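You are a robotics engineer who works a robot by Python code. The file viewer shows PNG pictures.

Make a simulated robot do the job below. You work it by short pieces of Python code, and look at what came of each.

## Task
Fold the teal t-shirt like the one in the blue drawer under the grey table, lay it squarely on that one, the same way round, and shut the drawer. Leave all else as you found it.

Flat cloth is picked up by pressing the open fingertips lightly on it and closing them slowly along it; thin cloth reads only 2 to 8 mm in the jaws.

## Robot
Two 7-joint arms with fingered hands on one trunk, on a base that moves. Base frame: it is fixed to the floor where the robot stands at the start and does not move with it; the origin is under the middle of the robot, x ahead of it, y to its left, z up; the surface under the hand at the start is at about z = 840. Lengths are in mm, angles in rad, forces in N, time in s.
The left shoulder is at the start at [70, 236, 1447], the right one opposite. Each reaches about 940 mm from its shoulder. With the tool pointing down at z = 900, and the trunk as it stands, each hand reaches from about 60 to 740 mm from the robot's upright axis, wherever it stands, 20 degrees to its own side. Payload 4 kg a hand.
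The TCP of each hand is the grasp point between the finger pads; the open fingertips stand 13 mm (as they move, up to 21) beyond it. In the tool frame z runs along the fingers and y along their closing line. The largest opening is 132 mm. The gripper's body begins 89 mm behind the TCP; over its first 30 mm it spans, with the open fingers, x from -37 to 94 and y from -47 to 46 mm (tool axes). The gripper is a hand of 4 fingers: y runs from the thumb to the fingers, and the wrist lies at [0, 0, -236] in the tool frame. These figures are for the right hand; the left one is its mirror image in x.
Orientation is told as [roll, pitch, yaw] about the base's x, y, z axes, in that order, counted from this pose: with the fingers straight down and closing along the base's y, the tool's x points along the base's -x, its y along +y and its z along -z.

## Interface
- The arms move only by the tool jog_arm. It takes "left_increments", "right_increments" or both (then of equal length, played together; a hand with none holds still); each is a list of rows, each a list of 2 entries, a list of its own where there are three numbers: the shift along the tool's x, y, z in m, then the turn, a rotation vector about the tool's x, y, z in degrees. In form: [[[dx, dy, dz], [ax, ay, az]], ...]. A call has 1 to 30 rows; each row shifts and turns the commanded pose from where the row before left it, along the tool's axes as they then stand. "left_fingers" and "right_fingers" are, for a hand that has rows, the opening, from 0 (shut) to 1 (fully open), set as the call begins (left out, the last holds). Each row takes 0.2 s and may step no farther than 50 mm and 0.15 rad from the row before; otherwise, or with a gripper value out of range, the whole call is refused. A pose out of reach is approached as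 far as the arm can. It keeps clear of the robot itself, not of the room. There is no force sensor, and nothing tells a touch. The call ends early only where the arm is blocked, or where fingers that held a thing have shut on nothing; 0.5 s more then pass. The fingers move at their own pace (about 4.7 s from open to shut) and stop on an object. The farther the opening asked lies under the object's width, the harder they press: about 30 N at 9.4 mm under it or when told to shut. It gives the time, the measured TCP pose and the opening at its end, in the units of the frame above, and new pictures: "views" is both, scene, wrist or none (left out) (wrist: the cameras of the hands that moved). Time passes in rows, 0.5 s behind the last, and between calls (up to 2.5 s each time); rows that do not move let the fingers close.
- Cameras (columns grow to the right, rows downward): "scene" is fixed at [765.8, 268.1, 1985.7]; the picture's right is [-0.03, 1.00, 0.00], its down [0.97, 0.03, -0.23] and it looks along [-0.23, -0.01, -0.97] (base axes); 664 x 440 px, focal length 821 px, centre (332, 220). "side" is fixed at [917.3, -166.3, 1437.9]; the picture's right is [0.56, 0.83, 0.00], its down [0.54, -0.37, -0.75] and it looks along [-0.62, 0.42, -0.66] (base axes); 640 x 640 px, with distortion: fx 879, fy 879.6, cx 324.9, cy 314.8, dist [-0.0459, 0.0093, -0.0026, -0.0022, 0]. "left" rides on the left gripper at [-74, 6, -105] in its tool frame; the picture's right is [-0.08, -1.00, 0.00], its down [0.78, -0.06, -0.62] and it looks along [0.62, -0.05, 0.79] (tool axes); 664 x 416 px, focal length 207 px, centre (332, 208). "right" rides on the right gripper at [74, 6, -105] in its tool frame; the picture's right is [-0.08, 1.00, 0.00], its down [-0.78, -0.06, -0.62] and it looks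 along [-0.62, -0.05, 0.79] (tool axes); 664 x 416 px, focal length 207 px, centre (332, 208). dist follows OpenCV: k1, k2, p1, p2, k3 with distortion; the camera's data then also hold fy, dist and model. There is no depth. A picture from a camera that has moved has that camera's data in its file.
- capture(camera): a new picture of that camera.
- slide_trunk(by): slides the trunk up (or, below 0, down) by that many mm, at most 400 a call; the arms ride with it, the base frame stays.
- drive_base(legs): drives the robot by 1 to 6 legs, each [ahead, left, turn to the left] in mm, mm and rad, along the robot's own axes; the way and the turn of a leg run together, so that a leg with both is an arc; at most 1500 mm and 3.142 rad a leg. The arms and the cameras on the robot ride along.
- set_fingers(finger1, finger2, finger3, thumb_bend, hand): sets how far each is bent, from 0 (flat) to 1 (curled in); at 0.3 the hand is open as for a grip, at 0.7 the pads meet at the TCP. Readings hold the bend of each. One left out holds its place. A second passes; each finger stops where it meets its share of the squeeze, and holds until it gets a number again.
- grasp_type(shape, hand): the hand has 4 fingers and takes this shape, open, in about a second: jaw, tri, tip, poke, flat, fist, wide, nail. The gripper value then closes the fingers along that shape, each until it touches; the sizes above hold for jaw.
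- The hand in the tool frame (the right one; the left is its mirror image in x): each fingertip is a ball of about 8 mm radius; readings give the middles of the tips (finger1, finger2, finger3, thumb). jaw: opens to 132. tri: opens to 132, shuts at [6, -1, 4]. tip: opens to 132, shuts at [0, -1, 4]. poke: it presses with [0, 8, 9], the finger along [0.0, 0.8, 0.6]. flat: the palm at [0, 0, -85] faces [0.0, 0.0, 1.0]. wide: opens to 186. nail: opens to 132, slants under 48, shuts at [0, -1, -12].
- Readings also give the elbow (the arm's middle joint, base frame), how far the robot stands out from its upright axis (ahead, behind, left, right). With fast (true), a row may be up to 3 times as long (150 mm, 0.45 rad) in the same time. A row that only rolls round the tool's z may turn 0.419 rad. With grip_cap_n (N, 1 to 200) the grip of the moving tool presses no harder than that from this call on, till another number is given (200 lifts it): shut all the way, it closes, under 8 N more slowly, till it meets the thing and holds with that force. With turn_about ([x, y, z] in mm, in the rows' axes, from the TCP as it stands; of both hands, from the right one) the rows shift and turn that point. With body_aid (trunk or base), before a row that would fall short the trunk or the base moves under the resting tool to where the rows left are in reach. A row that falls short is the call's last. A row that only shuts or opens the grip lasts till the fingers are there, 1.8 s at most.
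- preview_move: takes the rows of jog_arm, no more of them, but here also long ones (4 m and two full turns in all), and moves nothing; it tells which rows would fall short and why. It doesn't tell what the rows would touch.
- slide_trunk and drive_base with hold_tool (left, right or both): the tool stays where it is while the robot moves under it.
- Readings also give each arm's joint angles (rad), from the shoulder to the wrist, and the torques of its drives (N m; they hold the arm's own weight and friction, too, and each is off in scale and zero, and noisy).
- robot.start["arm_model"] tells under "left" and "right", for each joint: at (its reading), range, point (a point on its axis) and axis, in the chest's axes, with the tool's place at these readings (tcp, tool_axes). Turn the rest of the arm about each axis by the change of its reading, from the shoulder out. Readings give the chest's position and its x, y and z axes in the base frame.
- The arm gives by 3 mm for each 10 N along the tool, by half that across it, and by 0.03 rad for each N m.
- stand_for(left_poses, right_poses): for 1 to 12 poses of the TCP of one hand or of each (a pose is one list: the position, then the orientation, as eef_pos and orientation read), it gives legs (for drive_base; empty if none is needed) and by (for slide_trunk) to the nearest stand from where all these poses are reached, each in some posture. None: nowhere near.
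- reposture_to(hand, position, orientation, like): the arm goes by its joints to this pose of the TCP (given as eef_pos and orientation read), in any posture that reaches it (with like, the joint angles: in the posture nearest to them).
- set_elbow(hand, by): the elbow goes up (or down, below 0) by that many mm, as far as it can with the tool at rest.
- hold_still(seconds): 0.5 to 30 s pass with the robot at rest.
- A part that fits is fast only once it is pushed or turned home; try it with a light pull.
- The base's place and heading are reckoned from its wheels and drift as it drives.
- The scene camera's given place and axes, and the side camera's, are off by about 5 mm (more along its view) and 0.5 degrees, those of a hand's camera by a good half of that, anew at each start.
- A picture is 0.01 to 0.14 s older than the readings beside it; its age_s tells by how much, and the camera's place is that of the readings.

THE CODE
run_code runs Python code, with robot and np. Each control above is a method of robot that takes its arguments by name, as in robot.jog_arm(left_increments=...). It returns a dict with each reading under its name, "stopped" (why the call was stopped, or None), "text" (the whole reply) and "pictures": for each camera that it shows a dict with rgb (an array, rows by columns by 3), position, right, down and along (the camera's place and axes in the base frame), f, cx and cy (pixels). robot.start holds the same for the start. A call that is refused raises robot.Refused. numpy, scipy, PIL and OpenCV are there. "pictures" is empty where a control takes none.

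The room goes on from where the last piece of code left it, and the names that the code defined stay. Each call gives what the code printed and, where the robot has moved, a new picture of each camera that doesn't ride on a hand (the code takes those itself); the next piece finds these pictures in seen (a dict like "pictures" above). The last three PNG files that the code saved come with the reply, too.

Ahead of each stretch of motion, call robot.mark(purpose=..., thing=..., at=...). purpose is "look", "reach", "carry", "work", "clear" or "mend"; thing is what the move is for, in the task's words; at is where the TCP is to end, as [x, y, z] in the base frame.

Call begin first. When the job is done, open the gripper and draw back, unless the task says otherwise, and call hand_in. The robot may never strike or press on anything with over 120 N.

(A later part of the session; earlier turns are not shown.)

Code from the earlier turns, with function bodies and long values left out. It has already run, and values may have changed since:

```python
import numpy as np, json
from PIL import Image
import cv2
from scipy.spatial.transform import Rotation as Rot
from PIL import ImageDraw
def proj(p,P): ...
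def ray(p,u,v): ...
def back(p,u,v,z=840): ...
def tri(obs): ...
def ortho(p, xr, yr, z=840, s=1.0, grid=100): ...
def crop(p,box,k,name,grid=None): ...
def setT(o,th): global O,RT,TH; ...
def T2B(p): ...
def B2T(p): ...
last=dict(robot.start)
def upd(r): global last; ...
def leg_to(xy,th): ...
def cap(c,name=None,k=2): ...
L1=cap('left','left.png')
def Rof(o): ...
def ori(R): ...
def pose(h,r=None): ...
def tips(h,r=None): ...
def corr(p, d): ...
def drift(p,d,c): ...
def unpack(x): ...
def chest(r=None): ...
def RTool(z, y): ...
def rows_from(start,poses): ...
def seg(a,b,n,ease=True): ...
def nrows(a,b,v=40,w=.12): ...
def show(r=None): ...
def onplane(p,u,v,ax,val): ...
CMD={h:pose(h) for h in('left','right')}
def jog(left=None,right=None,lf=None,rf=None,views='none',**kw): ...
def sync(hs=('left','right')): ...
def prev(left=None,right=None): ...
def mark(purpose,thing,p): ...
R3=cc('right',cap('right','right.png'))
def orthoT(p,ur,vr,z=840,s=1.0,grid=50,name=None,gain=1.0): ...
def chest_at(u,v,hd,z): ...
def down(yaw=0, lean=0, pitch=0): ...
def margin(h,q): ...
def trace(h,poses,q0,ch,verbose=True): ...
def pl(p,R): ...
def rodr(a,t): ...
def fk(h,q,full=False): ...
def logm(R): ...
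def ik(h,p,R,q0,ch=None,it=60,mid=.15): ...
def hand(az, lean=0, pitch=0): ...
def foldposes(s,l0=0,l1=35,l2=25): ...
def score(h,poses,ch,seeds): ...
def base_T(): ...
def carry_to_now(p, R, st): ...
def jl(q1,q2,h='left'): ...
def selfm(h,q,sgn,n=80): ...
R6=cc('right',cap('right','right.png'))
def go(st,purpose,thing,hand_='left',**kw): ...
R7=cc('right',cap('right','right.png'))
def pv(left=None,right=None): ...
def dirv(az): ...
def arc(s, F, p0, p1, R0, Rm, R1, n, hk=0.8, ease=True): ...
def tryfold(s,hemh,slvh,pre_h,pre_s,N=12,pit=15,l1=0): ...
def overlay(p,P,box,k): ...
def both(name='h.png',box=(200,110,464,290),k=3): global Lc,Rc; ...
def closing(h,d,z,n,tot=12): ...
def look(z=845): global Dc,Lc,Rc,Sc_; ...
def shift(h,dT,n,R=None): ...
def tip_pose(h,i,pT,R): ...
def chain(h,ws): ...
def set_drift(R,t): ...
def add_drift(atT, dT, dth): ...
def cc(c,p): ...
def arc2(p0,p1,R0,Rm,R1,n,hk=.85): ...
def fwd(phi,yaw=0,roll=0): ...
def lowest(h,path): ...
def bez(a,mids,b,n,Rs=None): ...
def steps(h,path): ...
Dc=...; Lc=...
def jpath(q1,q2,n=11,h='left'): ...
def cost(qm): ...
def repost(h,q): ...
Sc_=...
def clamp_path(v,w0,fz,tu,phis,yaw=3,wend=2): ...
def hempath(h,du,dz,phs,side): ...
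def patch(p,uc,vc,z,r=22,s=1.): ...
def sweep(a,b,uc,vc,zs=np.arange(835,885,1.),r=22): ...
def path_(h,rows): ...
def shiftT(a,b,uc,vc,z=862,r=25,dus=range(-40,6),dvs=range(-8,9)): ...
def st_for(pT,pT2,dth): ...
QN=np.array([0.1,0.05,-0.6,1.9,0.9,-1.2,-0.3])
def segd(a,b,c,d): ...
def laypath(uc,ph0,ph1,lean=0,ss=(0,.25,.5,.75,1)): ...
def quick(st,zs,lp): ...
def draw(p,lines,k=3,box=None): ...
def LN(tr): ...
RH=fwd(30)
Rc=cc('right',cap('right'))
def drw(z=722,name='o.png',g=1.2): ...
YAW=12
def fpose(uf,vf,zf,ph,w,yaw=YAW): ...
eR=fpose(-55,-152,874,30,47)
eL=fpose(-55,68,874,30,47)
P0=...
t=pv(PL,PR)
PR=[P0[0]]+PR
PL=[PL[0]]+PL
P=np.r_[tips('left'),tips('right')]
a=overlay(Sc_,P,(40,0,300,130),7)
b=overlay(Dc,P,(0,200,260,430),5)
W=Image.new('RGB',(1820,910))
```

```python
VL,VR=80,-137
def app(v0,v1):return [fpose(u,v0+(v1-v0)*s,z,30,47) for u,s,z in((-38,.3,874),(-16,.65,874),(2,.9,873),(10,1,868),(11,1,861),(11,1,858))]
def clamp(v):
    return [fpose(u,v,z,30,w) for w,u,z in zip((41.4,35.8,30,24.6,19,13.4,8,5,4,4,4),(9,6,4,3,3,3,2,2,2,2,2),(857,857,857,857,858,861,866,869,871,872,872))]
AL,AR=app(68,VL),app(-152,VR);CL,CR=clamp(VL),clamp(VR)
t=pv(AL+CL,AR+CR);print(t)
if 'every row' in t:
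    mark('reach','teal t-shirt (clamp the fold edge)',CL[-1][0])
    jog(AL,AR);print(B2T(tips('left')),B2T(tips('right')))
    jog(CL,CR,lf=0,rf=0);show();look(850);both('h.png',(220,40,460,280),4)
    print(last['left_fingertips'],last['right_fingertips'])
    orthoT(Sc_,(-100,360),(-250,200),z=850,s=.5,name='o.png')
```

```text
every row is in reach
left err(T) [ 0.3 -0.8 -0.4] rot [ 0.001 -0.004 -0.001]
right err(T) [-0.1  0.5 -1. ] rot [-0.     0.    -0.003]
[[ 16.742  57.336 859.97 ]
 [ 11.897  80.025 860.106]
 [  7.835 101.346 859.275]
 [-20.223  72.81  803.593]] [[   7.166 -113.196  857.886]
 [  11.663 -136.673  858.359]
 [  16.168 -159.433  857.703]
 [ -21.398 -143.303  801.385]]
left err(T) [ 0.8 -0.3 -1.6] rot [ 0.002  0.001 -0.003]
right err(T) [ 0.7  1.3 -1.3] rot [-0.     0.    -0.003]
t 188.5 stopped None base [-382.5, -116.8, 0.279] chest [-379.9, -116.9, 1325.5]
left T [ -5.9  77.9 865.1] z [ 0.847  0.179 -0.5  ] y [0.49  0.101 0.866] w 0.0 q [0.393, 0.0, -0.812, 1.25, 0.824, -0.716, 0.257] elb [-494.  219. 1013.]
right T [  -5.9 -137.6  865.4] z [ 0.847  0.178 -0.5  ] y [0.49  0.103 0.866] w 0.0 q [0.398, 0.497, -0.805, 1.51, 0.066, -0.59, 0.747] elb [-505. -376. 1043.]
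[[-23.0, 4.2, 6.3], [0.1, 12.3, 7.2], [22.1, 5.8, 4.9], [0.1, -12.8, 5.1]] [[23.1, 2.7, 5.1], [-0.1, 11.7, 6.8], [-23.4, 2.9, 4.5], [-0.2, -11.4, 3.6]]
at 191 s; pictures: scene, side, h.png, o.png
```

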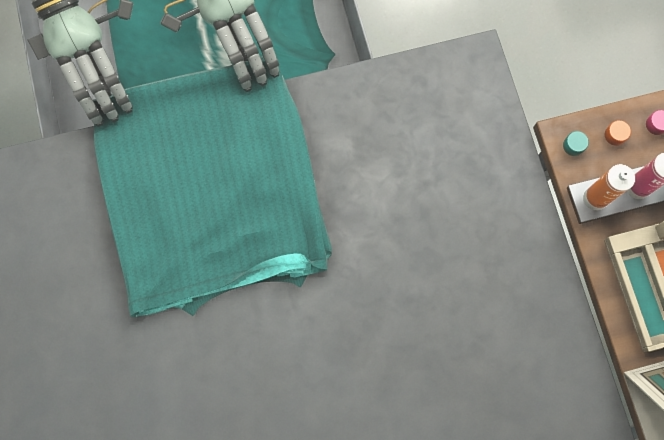

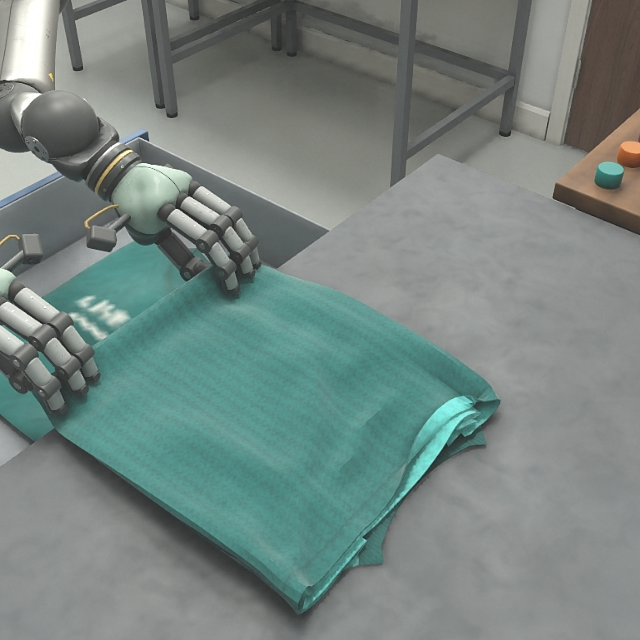

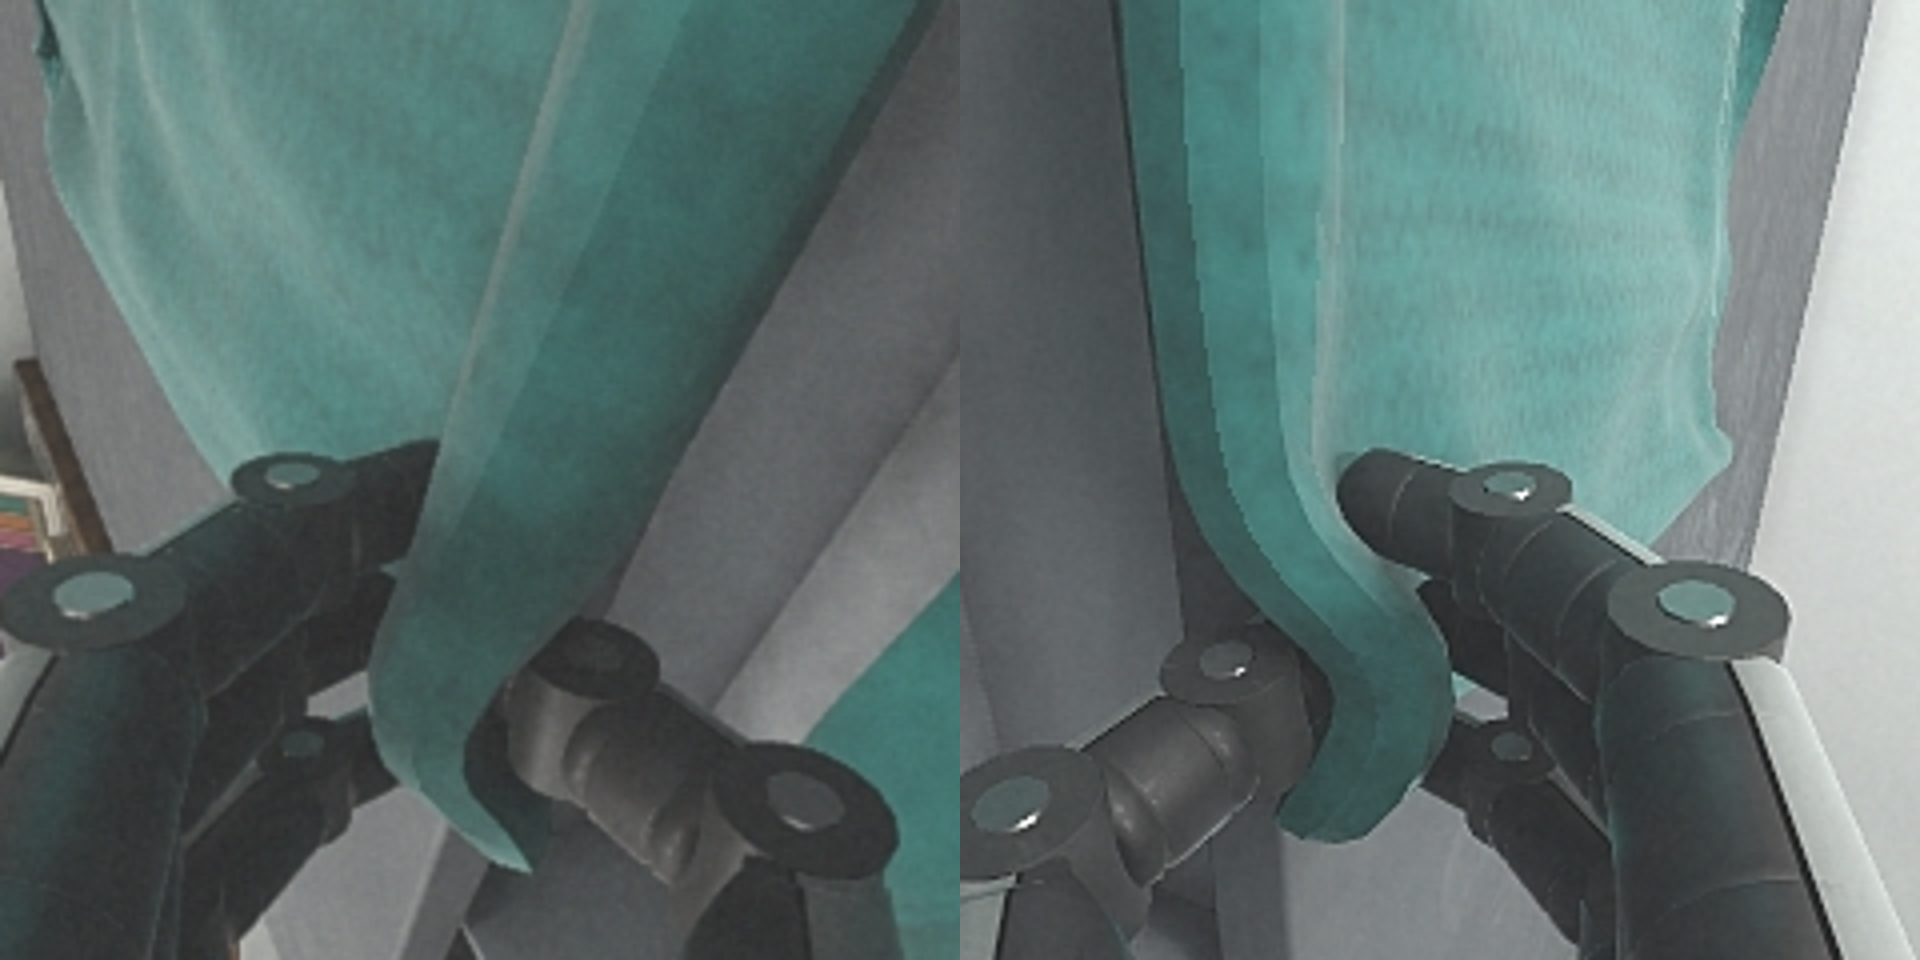

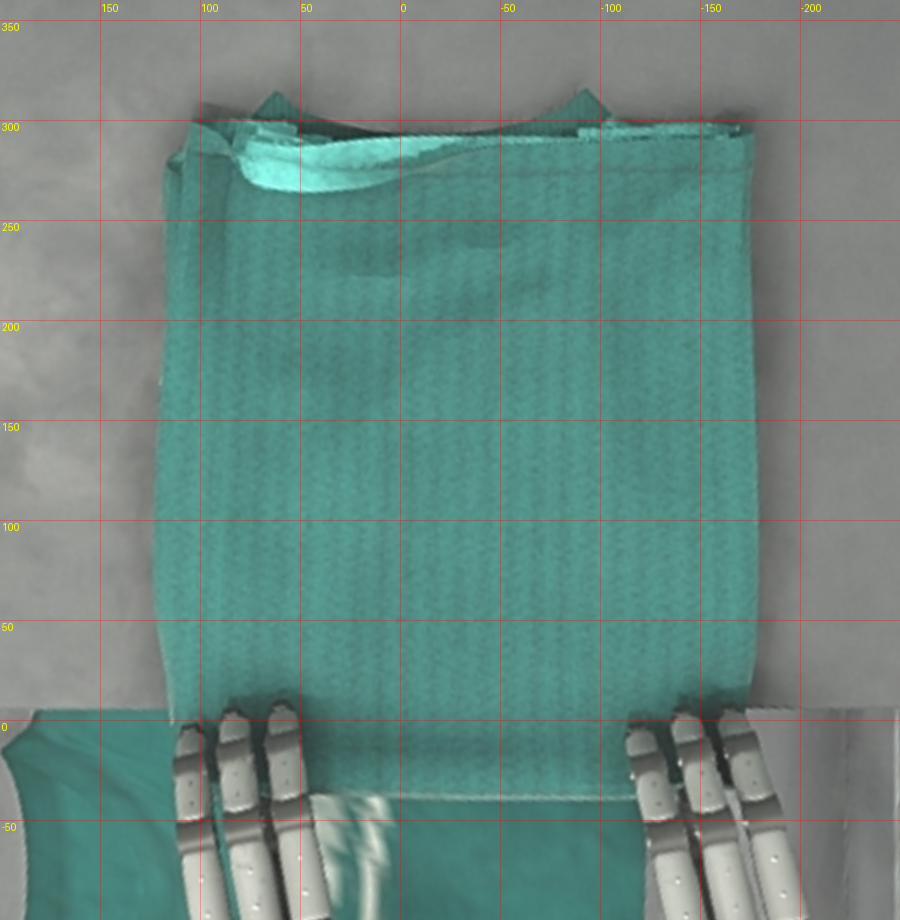

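```python
HALF=108
def bun(u,v,z,psi,ph):
    n=np.array([-np.sin(np.radians(psi)),np.cos(np.radians(psi)),0]);R=fwd(ph,psi+YAW) if False else None
    # hand orientation: clamp orientation turned about the fold line (pitch) and about the vertical (psi)
    R0=RT.T@fwd(30,YAW);R=RT@Rot.from_euler('z',psi,degrees=True).as_matrix()@Rot.from_euler('y',ph-30,degrees=True).as_matrix()@R0
    c=np.array([u,v,z],float)
    return (T2B(c+n*HALF),R),(T2B(c-n*HALF),R)
print([B2T(x[0]) for x in bun(-6,-30,866,0,30)],B2T(CMD['left'][0]),B2T(CMD['right'][0]))
print(RT.T@bun(0,0,0,-90,85)[0][1])
S1=(-345,735,np.radians(-75));S2=(-355,490,np.radians(-75))
UC=-162
for nm,st,zt,ws in(('S1',S1,1326,[(235,1175,30),(235,1060,30),(160,1005,42),(85,930,52)]),('S2',S2,1326,[(85,930,52),(0,850,66),(-112,750,85)])):
    ch=chest_at(*st,zt);print(nm)
    for i,h in enumerate(('left','right')):
        trace(h,[bun(UC,v,z,-90,ph)[i] for v,z,ph in ws],QN,ch)
g=[carry_to_now(*x,S1) for x in bun(UC,235,1175,-90,30)];print([B2T(x[0]) for x in g])
```

```text
[array([ -6.,  78., 866.]), array([  -6., -138.,  866.])] [ -6.637  78.164 866.706] [  -6.637 -138.836  866.706]
[[ 0.978  0.104  0.18 ]
 [ 0.119 -0.99  -0.076]
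 [ 0.17   0.096 -0.981]]
S1
   left [ -54.  235. 1175.] [ 0.21 -0.38 -0.36  2.4   1.45 -1.11 -1.54] err 24.6 0.11 m 0.02 elb [-212.  602. 1022.]
   left [ -54.  235. 1060.] [ 0.07  0.2  -0.59  2.32  1.03 -1.18 -0.53] err 0.0 0.0 m 0.19 elb [-40. 696. 986.]
   left [ -54.  160. 1005.] [ 0.27  0.24 -0.55  1.99  0.47 -1.36  0.05] err 0.0 0.0 m 0.52 elb [  -7.  635. 1005.]
   left [-54.  85. 930.] [ 0.5   0.2  -0.51  1.54 -0.27 -1.3   0.7 ] err 0.0 0.0 m 0.6 elb [  -1.  563. 1039.]
   right [-270.  235. 1175.] [-0.02 -0.38 -0.85  2.42  1.45 -0.64 -1.29] err 31.5 0.15 m 0.02 elb [-407.  635. 1012.]
   right [-270.  235. 1060.] [-0.13 -0.35 -0.78  2.29  1.35 -0.66 -1.12] err 0.1 0.0 m 0.06 elb [-428.  664. 1007.]
   right [-270.  160. 1005.] [ 0.13 -0.34 -0.52  2.01  1.42 -0.98 -1.08] err 0.2 0.0 m 0.05 elb [-414.  575. 1010.]
   right [-270.   85.  930.] [ 0.32  0.13 -0.53  1.74  0.27 -1.36  0.37] err 0.0 0.0 m 0.53 elb [-549.  472. 1006.]
S2
   left [-54.  85. 930.] [ 0.01  0.61 -0.78  2.31  0.87 -1.41 -0.02] err 0.0 0.0 m 0.2 elb [  69.  508. 1029.]
   left [-54.   0. 850.] [ 0.13  0.21 -0.51  1.83  0.52 -1.49 -0.11] err 0.0 0.0 m 0.52 elb [-40. 432. 990.]
   left [ -54. -112.  750.] [ 0.8   0.03 -0.58  0.62 -0.7  -1.2   0.94] err 0.0 0.0 m 0.43 elb [ -49.  225. 1104.]
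   right [-270.   85.  930.] [-0.34 -0.38 -0.78  2.19  1.44 -0.75 -1.06] err 0.2 0.0 m 0.02 elb [-444.  483. 1022.]
   right [-270.   -0.  850.] [ 0.03 -0.3  -0.51  1.79  1.45 -1.2  -0.92] err 0.4 0.0 m 0.02 elb [-445.  357. 1000.]
   right [-270. -112.  750.] [ 0.52  0.01 -0.25  1.   -0.88 -1.24  1.25] err 0.0 0.0 m 0.41 elb [-510.  172. 1041.]
[array([-157.814,  158.35 , 1175.   ]), array([-213.511,  -50.346, 1175.   ])]
at 191 s; pictures: none, as the robot has not moved
```

```python
def arm_pts(h,q):
    t,Rt,P,A=fk(h,q,True);return P[0],P[3],t-236*Rt[:,2]
def evalp(st,zt,ws,q0s):
    ch=chest_at(*st,zt);qs=[np.array(q) for q in q0s];m=9;info=[]
    for w in ws:
        B=bun(UC,w[0],w[1],-90,w[2])
        for i,h in enumerate(('left','right')):
            q,e,er=ik(h,*B[i],qs[i],ch,it=25);qs[i]=q
            mm=margin(h,q)-e/50-er*3;m=min(m,mm);info.append((h[0],round(mm,2),q.round(2)))
    return m,qs,info
q0=[last['left_joint angles'],last['right_joint angles']]
import time;t0=time.time();res=[]
for hd in(-80,-70,-60,-50):
  a=np.array([np.cos(np.radians(hd)),np.sin(np.radians(hd))]);l=np.array([-a[1],a[0]])
  for ah in(540,590):
    for lf in(-60,0):
      b=np.array([UC,235])-a*ah-l*lf
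      for zt in(1326,):
        st=(b[0],b[1],np.radians(hd))
        m0,qs,_=evalp(st,zt+110,[(235,1170,30)],q0)
        m,qs,info=evalp(st,zt,[(235,1060,30),(160,1005,38),(70,915,50)],qs)
        print(hd,ah,lf,b.round(0),round(m0,2),round(m,2),[x[1] for x in info])
print(time.time()-t0)
```

```text
-80 540 -60 [-197.  777.] -0.02 0.06 [np.float64(0.09), np.float64(0.06), np.float64(0.16), np.float64(0.37), np.float64(0.31), np.float64(0.71)]
-80 540 0 [-256.  767.] 0.13 0.15 [np.float64(0.18), np.float64(0.15), np.float64(0.27), np.float64(0.43), np.float64(0.42), np.float64(0.44)]
-80 590 -60 [-205.  826.] 0.16 0.16 [np.float64(0.16), np.float64(0.21), np.float64(0.38), np.float64(0.51), np.float64(0.37), np.float64(0.55)]
-80 590 0 [-264.  816.] 0.24 0.24 [np.float64(0.24), np.float64(0.27), np.float64(0.45), np.float64(0.55), np.float64(0.42), np.float64(0.71)]
-70 540 -60 [-290.  763.] 0.05 0.06 [np.float64(0.28), np.float64(0.06), np.float64(0.41), np.float64(0.31), np.float64(0.39), np.float64(0.78)]
-70 540 0 [-347.  742.] 0.05 0.05 [np.float64(0.27), np.float64(0.05), np.float64(0.59), np.float64(0.14), np.float64(0.48), np.float64(0.41)]
-70 590 -60 [-307.  810.] 0.19 0.19 [np.float64(0.49), np.float64(0.19), np.float64(0.58), np.float64(0.46), np.float64(0.36), np.float64(0.83)]
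-70 590 0 [-364.  789.] 0.26 0.26 [np.float64(0.4), np.float64(0.26), np.float64(0.59), np.float64(0.52), np.float64(0.43), np.float64(0.75)]
-60 540 -60 [-380.  733.] 0.05 0.06 [np.float64(0.36), np.float64(0.06), np.float64(0.61), np.float64(0.28), np.float64(0.42), np.float64(0.68)]
-60 540 0 [-432.  703.] -0.26 -0.26 [np.float64(0.31), np.float64(-0.26), np.float64(0.63), np.float64(0.28), np.float64(0.48), np.float64(0.61)]
-60 590 -60 [-405.  776.] 0.17 0.17 [np.float64(0.51), np.float64(0.17), np.float64(0.61), np.float64(0.43), np.float64(0.34), np.float64(0.73)]
-60 590 0 [-457.  746.] 0.07 0.07 [np.float64(0.47), np.float64(0.07), np.float64(0.62), np.float64(0.37), np.float64(0.44), np.float64(0.67)]
-50 540 -60 [-463.  687.] -0.76 -0.76 [np.float64(0.44), np.float64(-0.76), np.float64(0.6), np.float64(0.17), np.float64(0.41), np.float64(0.54)]
-50 540 0 [-509.  649.] -1.17 -1.17 [np.float64(0.41), np.float64(-1.17), np.float64(0.73), np.float64(0.07), np.float64(0.51), np.float64(0.46)]
-50 590 -60 [-495.  726.] -0.3 -0.3 [np.float64(0.61), np.float64(-0.3), np.float64(0.58), np.float64(0.26), np.float64(0.33), np.float64(0.6)]
-50 590 0 [-541.  687.] -0.67 -0.67 [np.float64(0.58), np.float64(-0.67), np.float64(0.62), np.float64(0.17), np.float64(0.44), np.float64(0.53)]
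0.9255719184875488
at 191 s; pictures: none, as the robot has not moved
```

```python
S1=(-345,790,np.radians(-72))
m0,qs,_=evalp(S1,1436,[(235,1170,30)],q0)
m,qs1,info=evalp(S1,1326,[(235,1060,30),(160,1005,38),(70,915,48),(50,895,52)],qs);print(m0,m);[print(x) for x in info]
for ub in(-330,-370):
  for vb in(490,520,550):
    for hd in(-80,-72):
      for zt in(1326,1280):
        st=(ub,vb,np.radians(hd));qs=qs1
        for f in(.33,.66):
            _,qs,_=evalp(tuple(np.array(S1)+(np.array(st)-S1)*f),zt,[(50,895,52)],qs)
        m,qs,info=evalp(st,zt,[(50,895,52),(-30,820,66),(-112,750,80),(-140,752,78)],qs)
        print(ub,vb,hd,zt,round(m,2),[float(x[1]) for x in info])
```

```text
0.24392532089532556 0.24436150033919352
('l', np.float64(0.38), array([ 0.25,  0.29, -0.64,  2.13,  0.59, -1.22,  0.03]))
('r', np.float64(0.24), array([ 0.96,  0.69, -1.43,  2.27, -0.06, -1.66,  1.58]))
('l', np.float64(0.56), array([ 0.38,  0.16, -0.55,  1.79,  0.26, -1.21,  0.21]))
('r', np.float64(0.5), array([ 0.56,  0.57, -0.97,  2.01,  0.15, -1.42,  1.01]))
('l', np.float64(0.45), array([ 0.66,  0.05, -0.59,  1.17, -0.04, -1.06,  0.5 ]))
('r', np.float64(0.76), array([ 0.53,  0.36, -0.62,  1.55, -0.34, -1.16,  1.13]))
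('l', np.float64(0.45), array([ 0.82,  0.05, -0.72,  0.93, -0.28, -0.99,  0.8 ]))
('r', np.float64(0.71), array([ 0.58,  0.31, -0.57,  1.4 , -0.45, -1.11,  1.16]))
-330 490 -80 1326 0.31 [0.31, 0.38, 0.62, 0.59, 0.56, 0.49, 0.54, 0.51]
-330 490 -80 1280 0.21 [0.21, 0.29, 0.46, 0.49, 0.51, 0.34, 0.54, 0.42]
-330 490 -72 1326 0.3 [0.4, 0.3, 0.65, 0.66, 0.4, 0.54, 0.34, 0.58]
-330 490 -72 1280 0.2 [0.3, 0.2, 0.48, 0.49, 0.4, 0.31, 0.38, 0.4]
-330 520 -80 1326 0.39 [0.39, 0.43, 0.66, 0.58, 0.51, 0.46, 0.46, 0.46]
-330 520 -80 1280 0.29 [0.29, 0.34, 0.48, 0.45, 0.51, 0.35, 0.5, 0.42]
-330 520 -72 1326 0.07 [0.49, 0.35, 0.64, 0.59, 0.29, 0.55, 0.07, 0.59]
-330 520 -72 1280 0.25 [0.39, 0.25, 0.53, 0.5, 0.35, 0.43, 0.29, 0.5]
-330 550 -80 1326 0.16 [0.48, 0.49, 0.65, 0.62, 0.41, 0.4, 0.16, 0.39]
-330 550 -80 1280 0.38 [0.38, 0.4, 0.52, 0.46, 0.46, 0.38, 0.42, 0.41]
-330 550 -72 1326 -0.44 [0.58, 0.4, 0.64, 0.6, -0.11, 0.54, -0.44, 0.57]
-330 550 -72 1280 -0.06 [0.48, 0.31, 0.54, 0.47, 0.23, 0.44, -0.06, 0.53]
-370 490 -80 1326 0.31 [0.31, 0.45, 0.49, 0.6, 0.62, 0.41, 0.6, 0.43]
-370 490 -80 1280 0.22 [0.22, 0.35, 0.48, 0.47, 0.52, 0.3, 0.56, 0.39]
-370 490 -72 1326 0.38 [0.4, 0.38, 0.63, 0.65, 0.45, 0.52, 0.39, 0.55]
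-370 490 -72 1280 0.29 [0.31, 0.29, 0.51, 0.49, 0.46, 0.29, 0.44, 0.38]
-370 520 -80 1326 0.37 [0.4, 0.5, 0.55, 0.58, 0.57, 0.38, 0.51, 0.37]
-370 520 -80 1280 0.3 [0.3, 0.39, 0.51, 0.44, 0.55, 0.34, 0.55, 0.39]
-370 520 -72 1326 0.06 [0.49, 0.43, 0.65, 0.61, 0.33, 0.53, 0.06, 0.54]
-370 520 -72 1280 0.33 [0.4, 0.34, 0.56, 0.5, 0.39, 0.34, 0.33, 0.43]
-370 550 -80 1326 0.14 [0.48, 0.55, 0.63, 0.56, 0.45, 0.32, 0.14, 0.25]
-370 550 -80 1280 0.3 [0.39, 0.44, 0.55, 0.45, 0.51, 0.3, 0.46, 0.33]
-370 550 -72 1326 -0.46 [0.58, 0.48, 0.66, 0.65, -0.12, 0.5, -0.46, 0.5]
-370 550 -72 1280 -0.06 [0.5, 0.39, 0.57, 0.49, 0.27, 0.42, -0.06, 0.48]
at 191 s; pictures: none, as the robot has not moved
```

```python
mark('carry','teal t-shirt (lift it off the table)',CMD['left'][0]+[0,0,100])
upd(robot.slide_trunk(by=100));sync();show()
gL,gR=[carry_to_now(*x,S1) for x in bun(UC,235,1162,-90,30)]
gm=B2T((gL[0]+gR[0])/2);gy=np.degrees(np.arctan2(*( (B2T(gR[0])-B2T(gL[0]))[[0,1]]*[1,-1])));print(gm,gy)
m0=B2T((CMD['left'][0]+CMD['right'][0])/2);print(m0)
ws=[(m0[0]+6,m0[1],1000,0),(m0[0]+14,m0[1],1040,0),(m0[0]+20,m0[1],1080,0),(m0[0]+22,m0[1],1115,0),(m0[0]+21,m0[1],1143,0),(m0[0]+17,m0[1],1158,0)]
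a=np.array(ws[-1]);b=np.array([gm[0],gm[1],1162,gy])
for k in range(1,11):
    s=k/10;s=.25*s+.75*(3*s*s-2*s**3);w=a+(b-a)*s;w[2]=1162;ws.append(tuple(w))
PL=[bun(*w,30)[0] for w in ws];PR=[bun(*w,30)[1] for w in ws]
print(B2T(PL[-1][0]),B2T(gL[0]),steps('left',PL),steps('right',PR));t=pv(PL,PR);print(t)
if 'every row' in t:
    mark('carry','teal t-shirt (bring it over the drawer)',PL[-1][0])
    jog(PL,PR);show();look(850);print(last['left_fingertips'],last['right_fingertips'])
```

```text
t 192.5 stopped None base [-382.6, -116.8, 0.279] chest [-378.8, -116.9, 1425.7]
left T [ -6.1  77.4 963.7] z [ 0.847  0.179 -0.5  ] y [0.489 0.104 0.866] w 0.0 q [0.393, 0.002, -0.815, 1.248, 0.826, -0.717, 0.26] elb [-495.  219. 1113.]
right T [  -5.7 -137.5  964.3] z [ 0.846  0.179 -0.502] y [0.492 0.101 0.865] w 0.0 q [0.403, 0.503, -0.815, 1.508, 0.068, -0.592, 0.757] elb [-504. -377. 1144.]
[-131.654    9.267 1162.   ] -17.9427042204869
[ -5.914 -30.078 964.   ]
[ -98.383  112.015 1162.   ] [ -98.383  112.015 1162.   ] (np.float64(40.8), np.float64(0.043)) (np.float64(40.8), np.float64(0.043))
every row is in reach
STOPPED stopped in row 15 (right hand): the arm was blocked; the commanded pose is now the measured one
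left err(T) [0. 0. 0.] rot [0. 0. 0.]
right err(T) [0. 0. 0.] rot [0. 0. 0.]
t 196.3 stopped stopped in row 15 (right hand): the arm was blocked; the commanded pose is now the measured one base [-382.8, -116.7, 0.279] chest [-383.0, -115.9, 1426.3]
left T [ -74.1  107.1 1163.6] z [ 0.864 -0.027 -0.502] y [ 0.502 -0.013  0.865] w 0.0 q [0.374, 0.223, -0.754, 2.025, 0.956, -1.218, -0.215] elb [-501.  298. 1115.]
right T [-126.3 -104.4 1162.4] z [ 0.87  -0.024 -0.492] y [ 0.492 -0.019  0.87 ] w 0.0 q [0.916, 0.757, -1.386, 2.218, 0.173, -1.471, 1.286] elb [-427. -446. 1264.]
[[-22.9, 2.0, 5.3], [0.0, 13.4, 7.0], [22.5, -0.8, 3.6], [-0.4, -9.8, 3.8]] [[23.1, 2.3, 5.0], [0.3, 12.2, 8.1], [-23.4, 1.6, 3.8], [-0.2, -11.4, 3.6]]
at 198 s; pictures: scene, side, h.png, o.png
```

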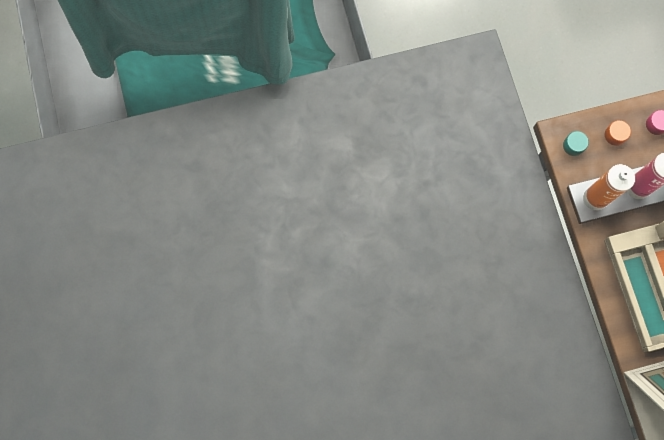

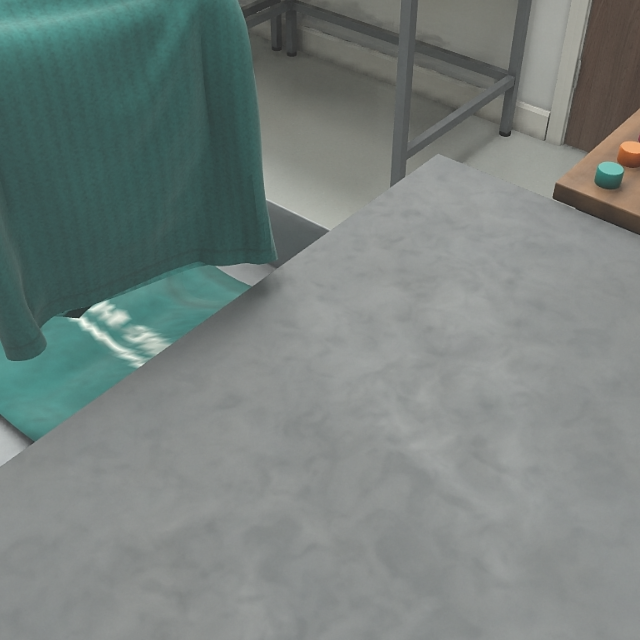

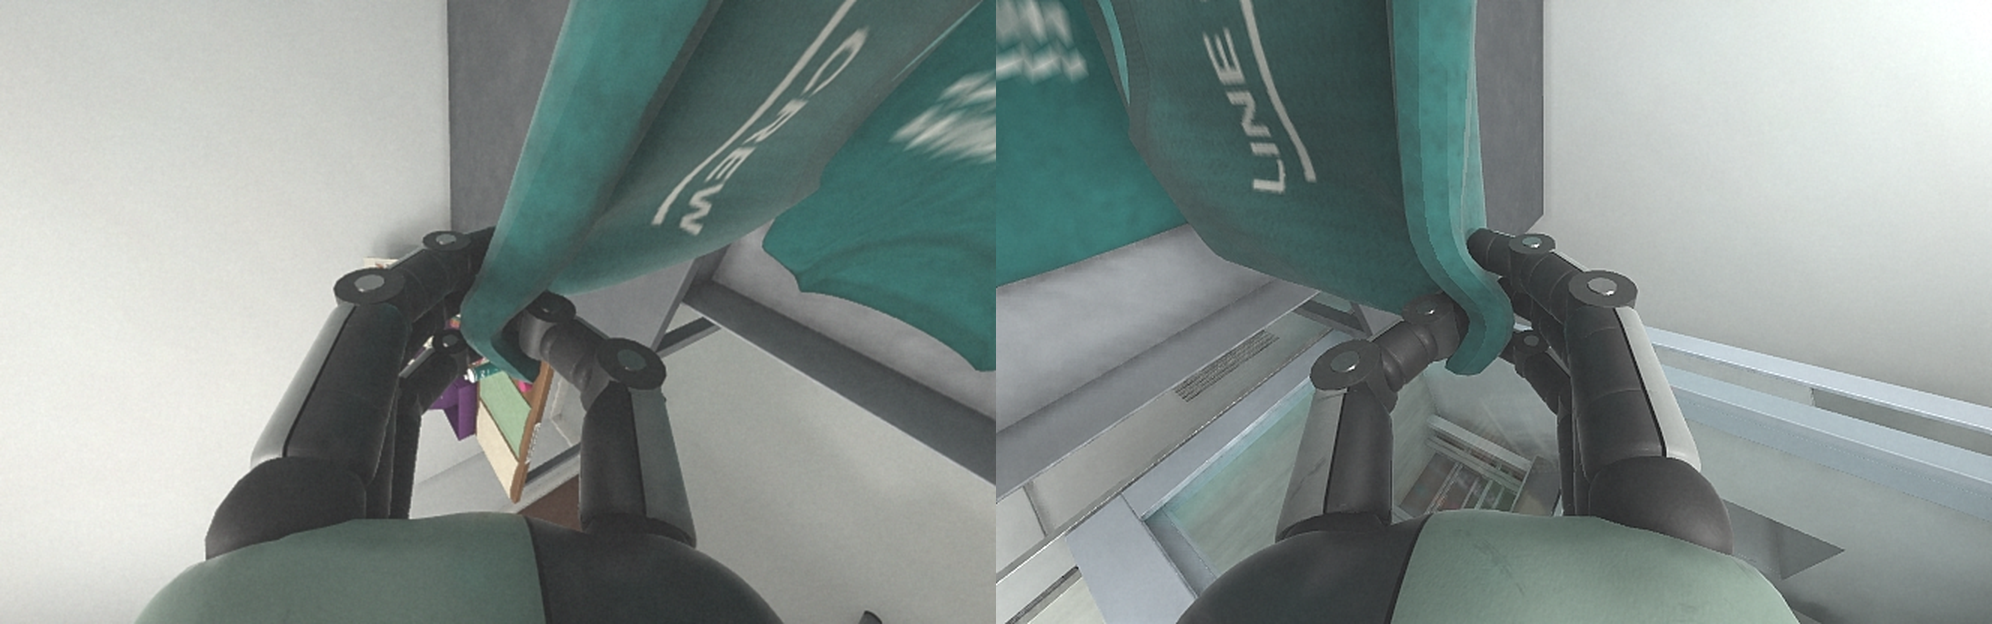

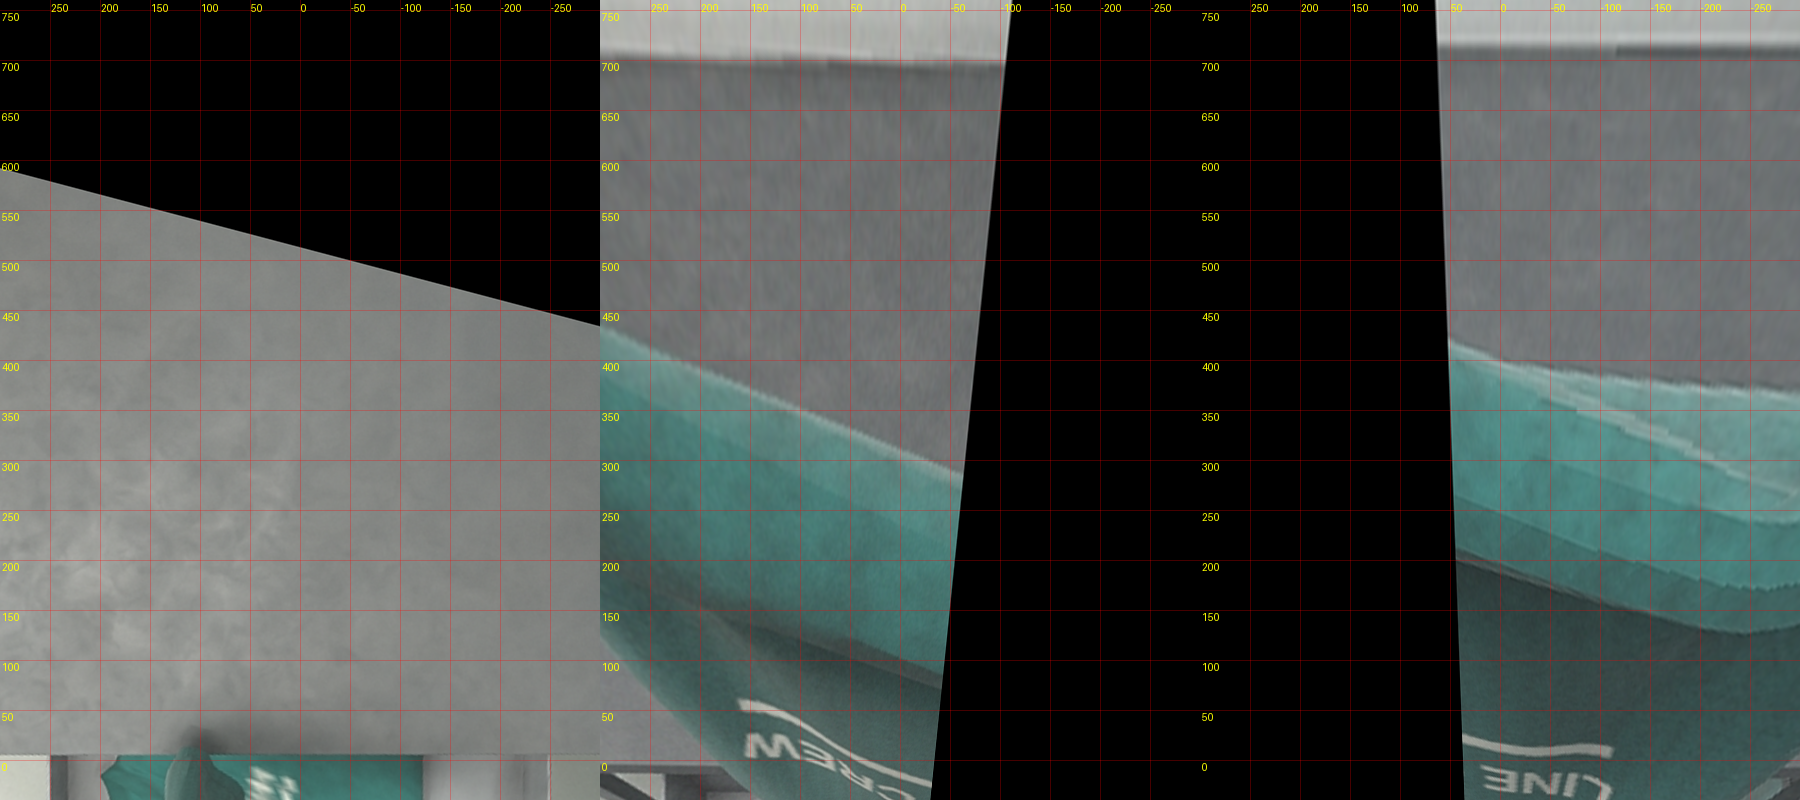

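```python
print(last['text'])
Rb=Rc
el=B2T(last['right_elbow'])
def ring(p,c,r,k=2):
    I=Image.fromarray(p['rgb']);I=I.resize((I.width*k,I.height*k),Image.BICUBIC);D=ImageDraw.Draw(I)
    uv,z=proj(p,T2B(np.array([c],float)));print(uv,z)
    if z[0]>0:
        rr=r/z[0]*p['f']*k;x,y=uv[0]*k;D.ellipse([x-rr,y-rr,x+rr,y+rr],outline=(255,0,0))
    return I
W=Image.new('RGB',(1992,1248))
for i,p in enumerate((Rb,R6,R7,L1)):
    W.paste(ring(p,el,60,2).resize((996,624)),(996*(i%2),624*(i//2)))
W.save('a.png')
```

```text
time: 196.3
left_eef_pos: [207.0, 156.5, 1163.6]
left_orientation: [1.045, -0.002, -1.323]
left_grip_width: 0.0
left_shape: jaw
left_bend: [0.72, 0.66, 0.73, 0.7]
left_fingertips: [[-22.9, 2.0, 5.3], [0.0, 13.4, 7.0], [22.5, -0.8, 3.6], [-0.4, -9.8, 3.8]]
left_joint angles: [0.374, 0.223, -0.754, 2.025, 0.956, -1.218, -0.215]
left_joint torques: [14.06, -0.05, 4.38, 6.9, -0.19, 1.23, 0.09]
left_elbow: [-256.1, 223.1, 1114.9]
right_eef_pos: [214.8, -61.3, 1162.4]
right_orientation: [1.056, 0.005, -1.323]
right_grip_width: 0.0
right_shape: jaw
right_bend: [0.72, 0.67, 0.72, 0.7]
right_fingertips: [[23.1, 2.3, 5.0], [0.3, 12.2, 8.1], [-23.4, 1.6, 3.8], [-0.2, -11.4, 3.6]]
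right_joint angles: [0.916, 0.757, -1.386, 2.218, 0.173, -1.471, 1.286]
right_joint torques: [11.79, 1.67, 6.38, 4.6, 1.26, -0.05, -0.09]
right_elbow: [19.0, -472.0, 1263.9]
left joints allow a turn about the tool's z of: [6.283, -0.873]
right joints allow a turn about the tool's z of: [2.618, -5.236]
trunk travel left (down, up): [-905.0, 35.0]
robot x, y, heading: [-382.8, -116.7, 0.279]
stands out: [670.0, 290.0, 370.0, 520.0]
chest position: [-383.0, -115.9, 1426.3]
chest axes: [[0.9619, 0.2734, -0.001], [-0.2734, 0.9619, -0.0006], [0.0008, 0.0009, 1.0]]
stopped in row 15 (right hand): the arm was blocked; the commanded pose is now the measured one
[[ 283.718 1052.623]] [113.081]
[[127.651 837.332]] [206.338]
[[-65.92  773.138]] [252.737]
[[1905.951  808.396]] [106.635]
at 198 s; pictures: a.png
```

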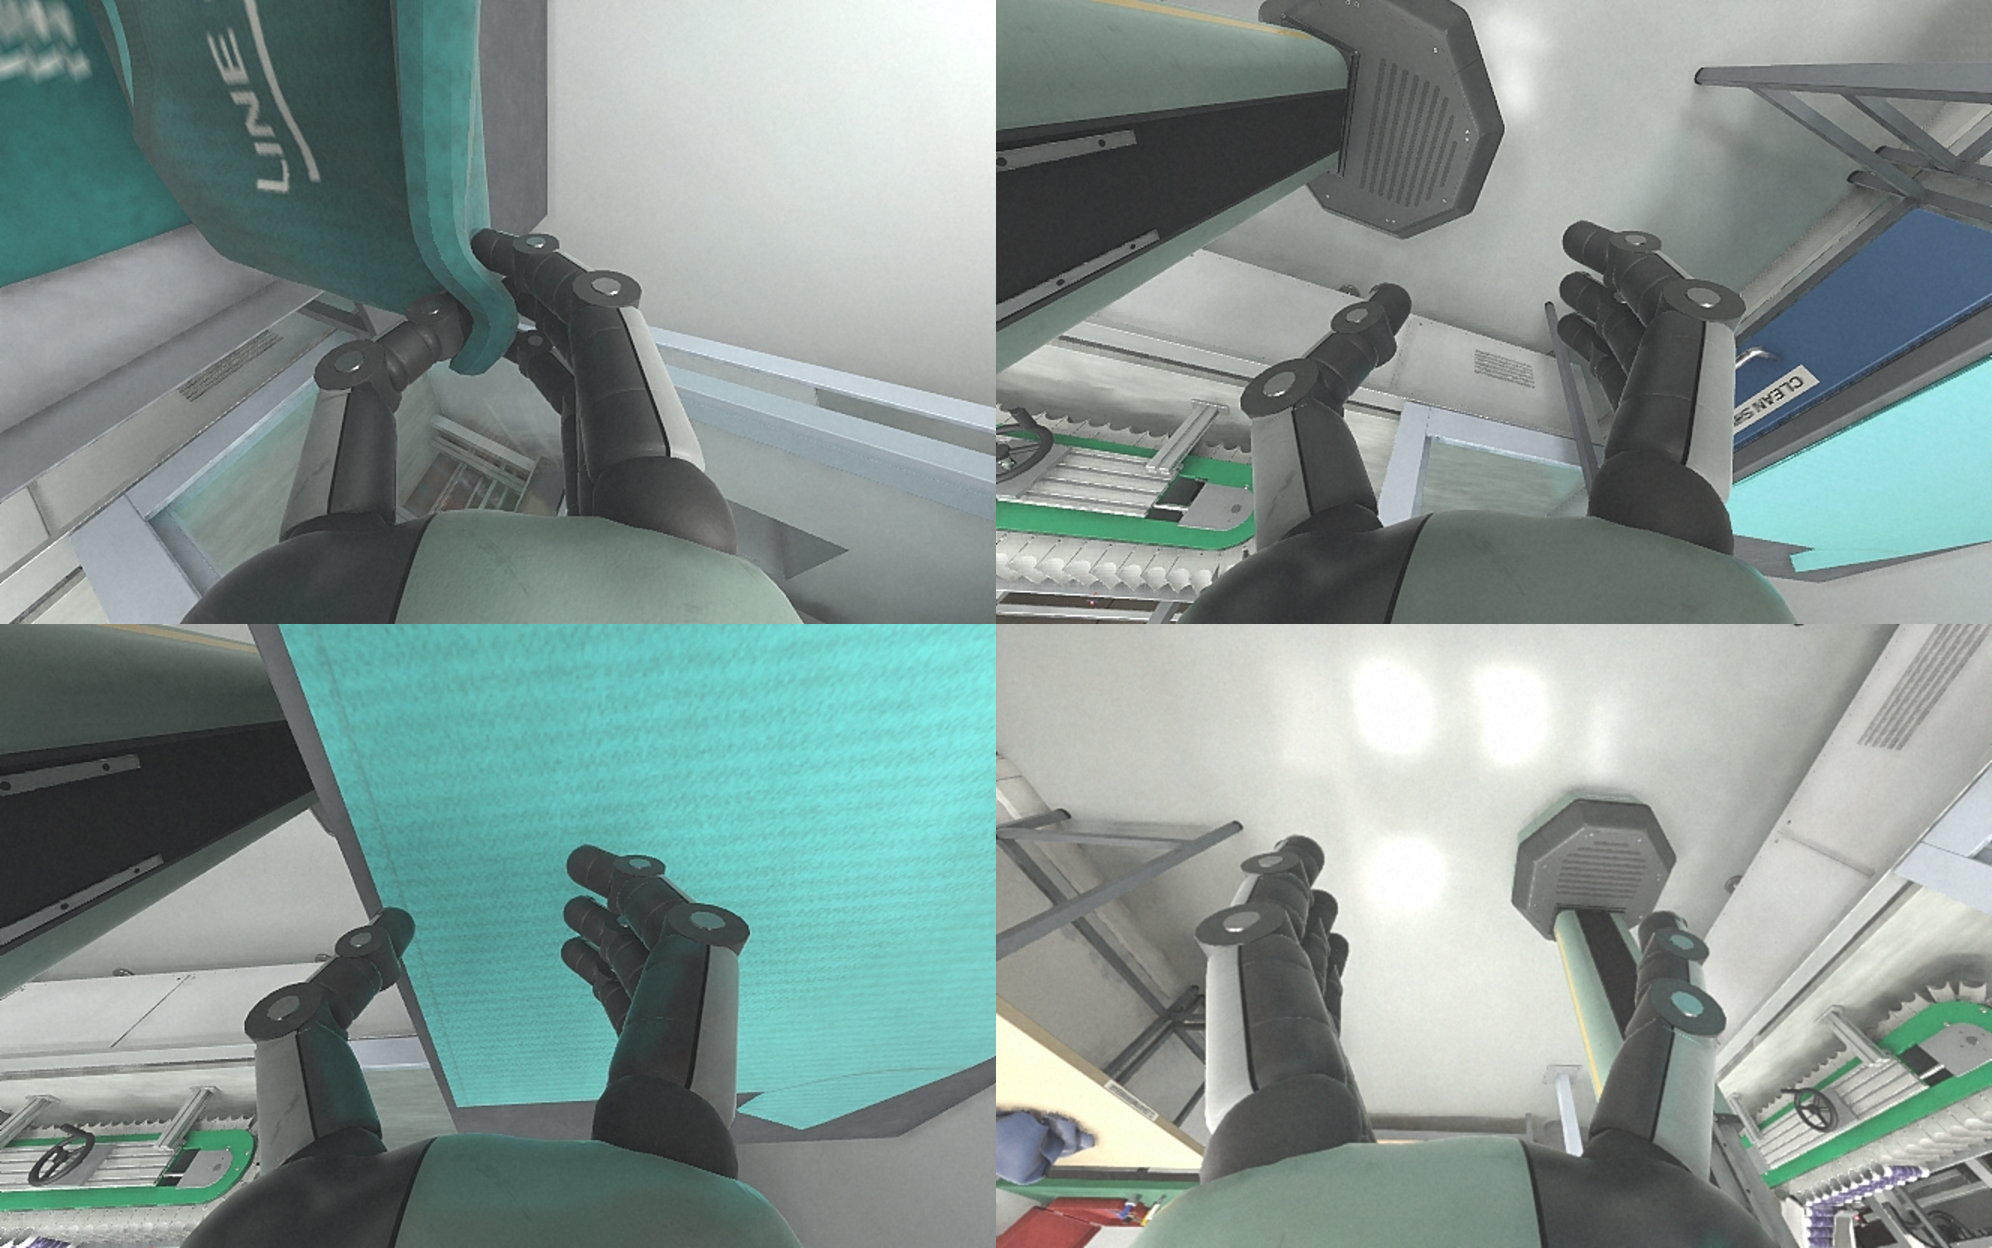

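```python
X,e=tri([(R6,274,270),(Rb,48,353)]);print(B2T(X),e)
X,e=tri([(R6,288,290),(Rb,99,347)]);print(B2T(X),e)
for px in((565,367),(527,385),(480,333),(660,270),(600,400)):print(px,(RT.T@ray(Rb,*px)).round(2))
print(B2T(Rb['position']))
# level views toward the machine from the stored hand pictures
def view(p,az,el=0,f=350,w=900,h=700):
    d=RT@np.array([np.cos(np.radians(az))*np.cos(np.radians(el)),np.sin(np.radians(az))*np.cos(np.radians(el)),np.sin(np.radians(el))]);r=np.cross(d,[0,0,1]);r/=np.linalg.norm(r);dn=np.cross(d,r)
    X,Y=np.meshgrid(np.arange(w)-w/2,np.arange(h)-h/2);P=p['position']+(d+X[...,None]/f*r+Y[...,None]/f*dn)*1000
    uv,z=proj(p,P);uv[z<=0]=-100
    return Image.fromarray(cv2.remap(p['rgb'],uv[...,0].astype(np.float32),uv[...,1].astype(np.float32),cv2.INTER_CUBIC))
W=Image.new('RGB',(1800,1400))
for i,(p,az) in enumerate(((Rb,-70),(R6,-90),(R3,-70),(L1,-170))):W.paste(view(p,az),(900*(i%2),700*(i//2)))
W.save('a.png')
```

```text
[-412.368 -490.694  567.513] [3.200435451464209, 3.200435451464454]
[-350.539 -509.714  630.313] [6.018468582735799, 6.018468582736027]
(565, 367) [ 0.43 -0.79  0.44]
(527, 385) [ 0.36 -0.86  0.37]
(480, 333) [ 0.46 -0.85  0.25]
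(660, 270) [ 0.65 -0.54  0.54]
(600, 400) [ 0.38 -0.79  0.49]
[-211.856  -21.995 1224.606]
at 198 s; pictures: a.png
```

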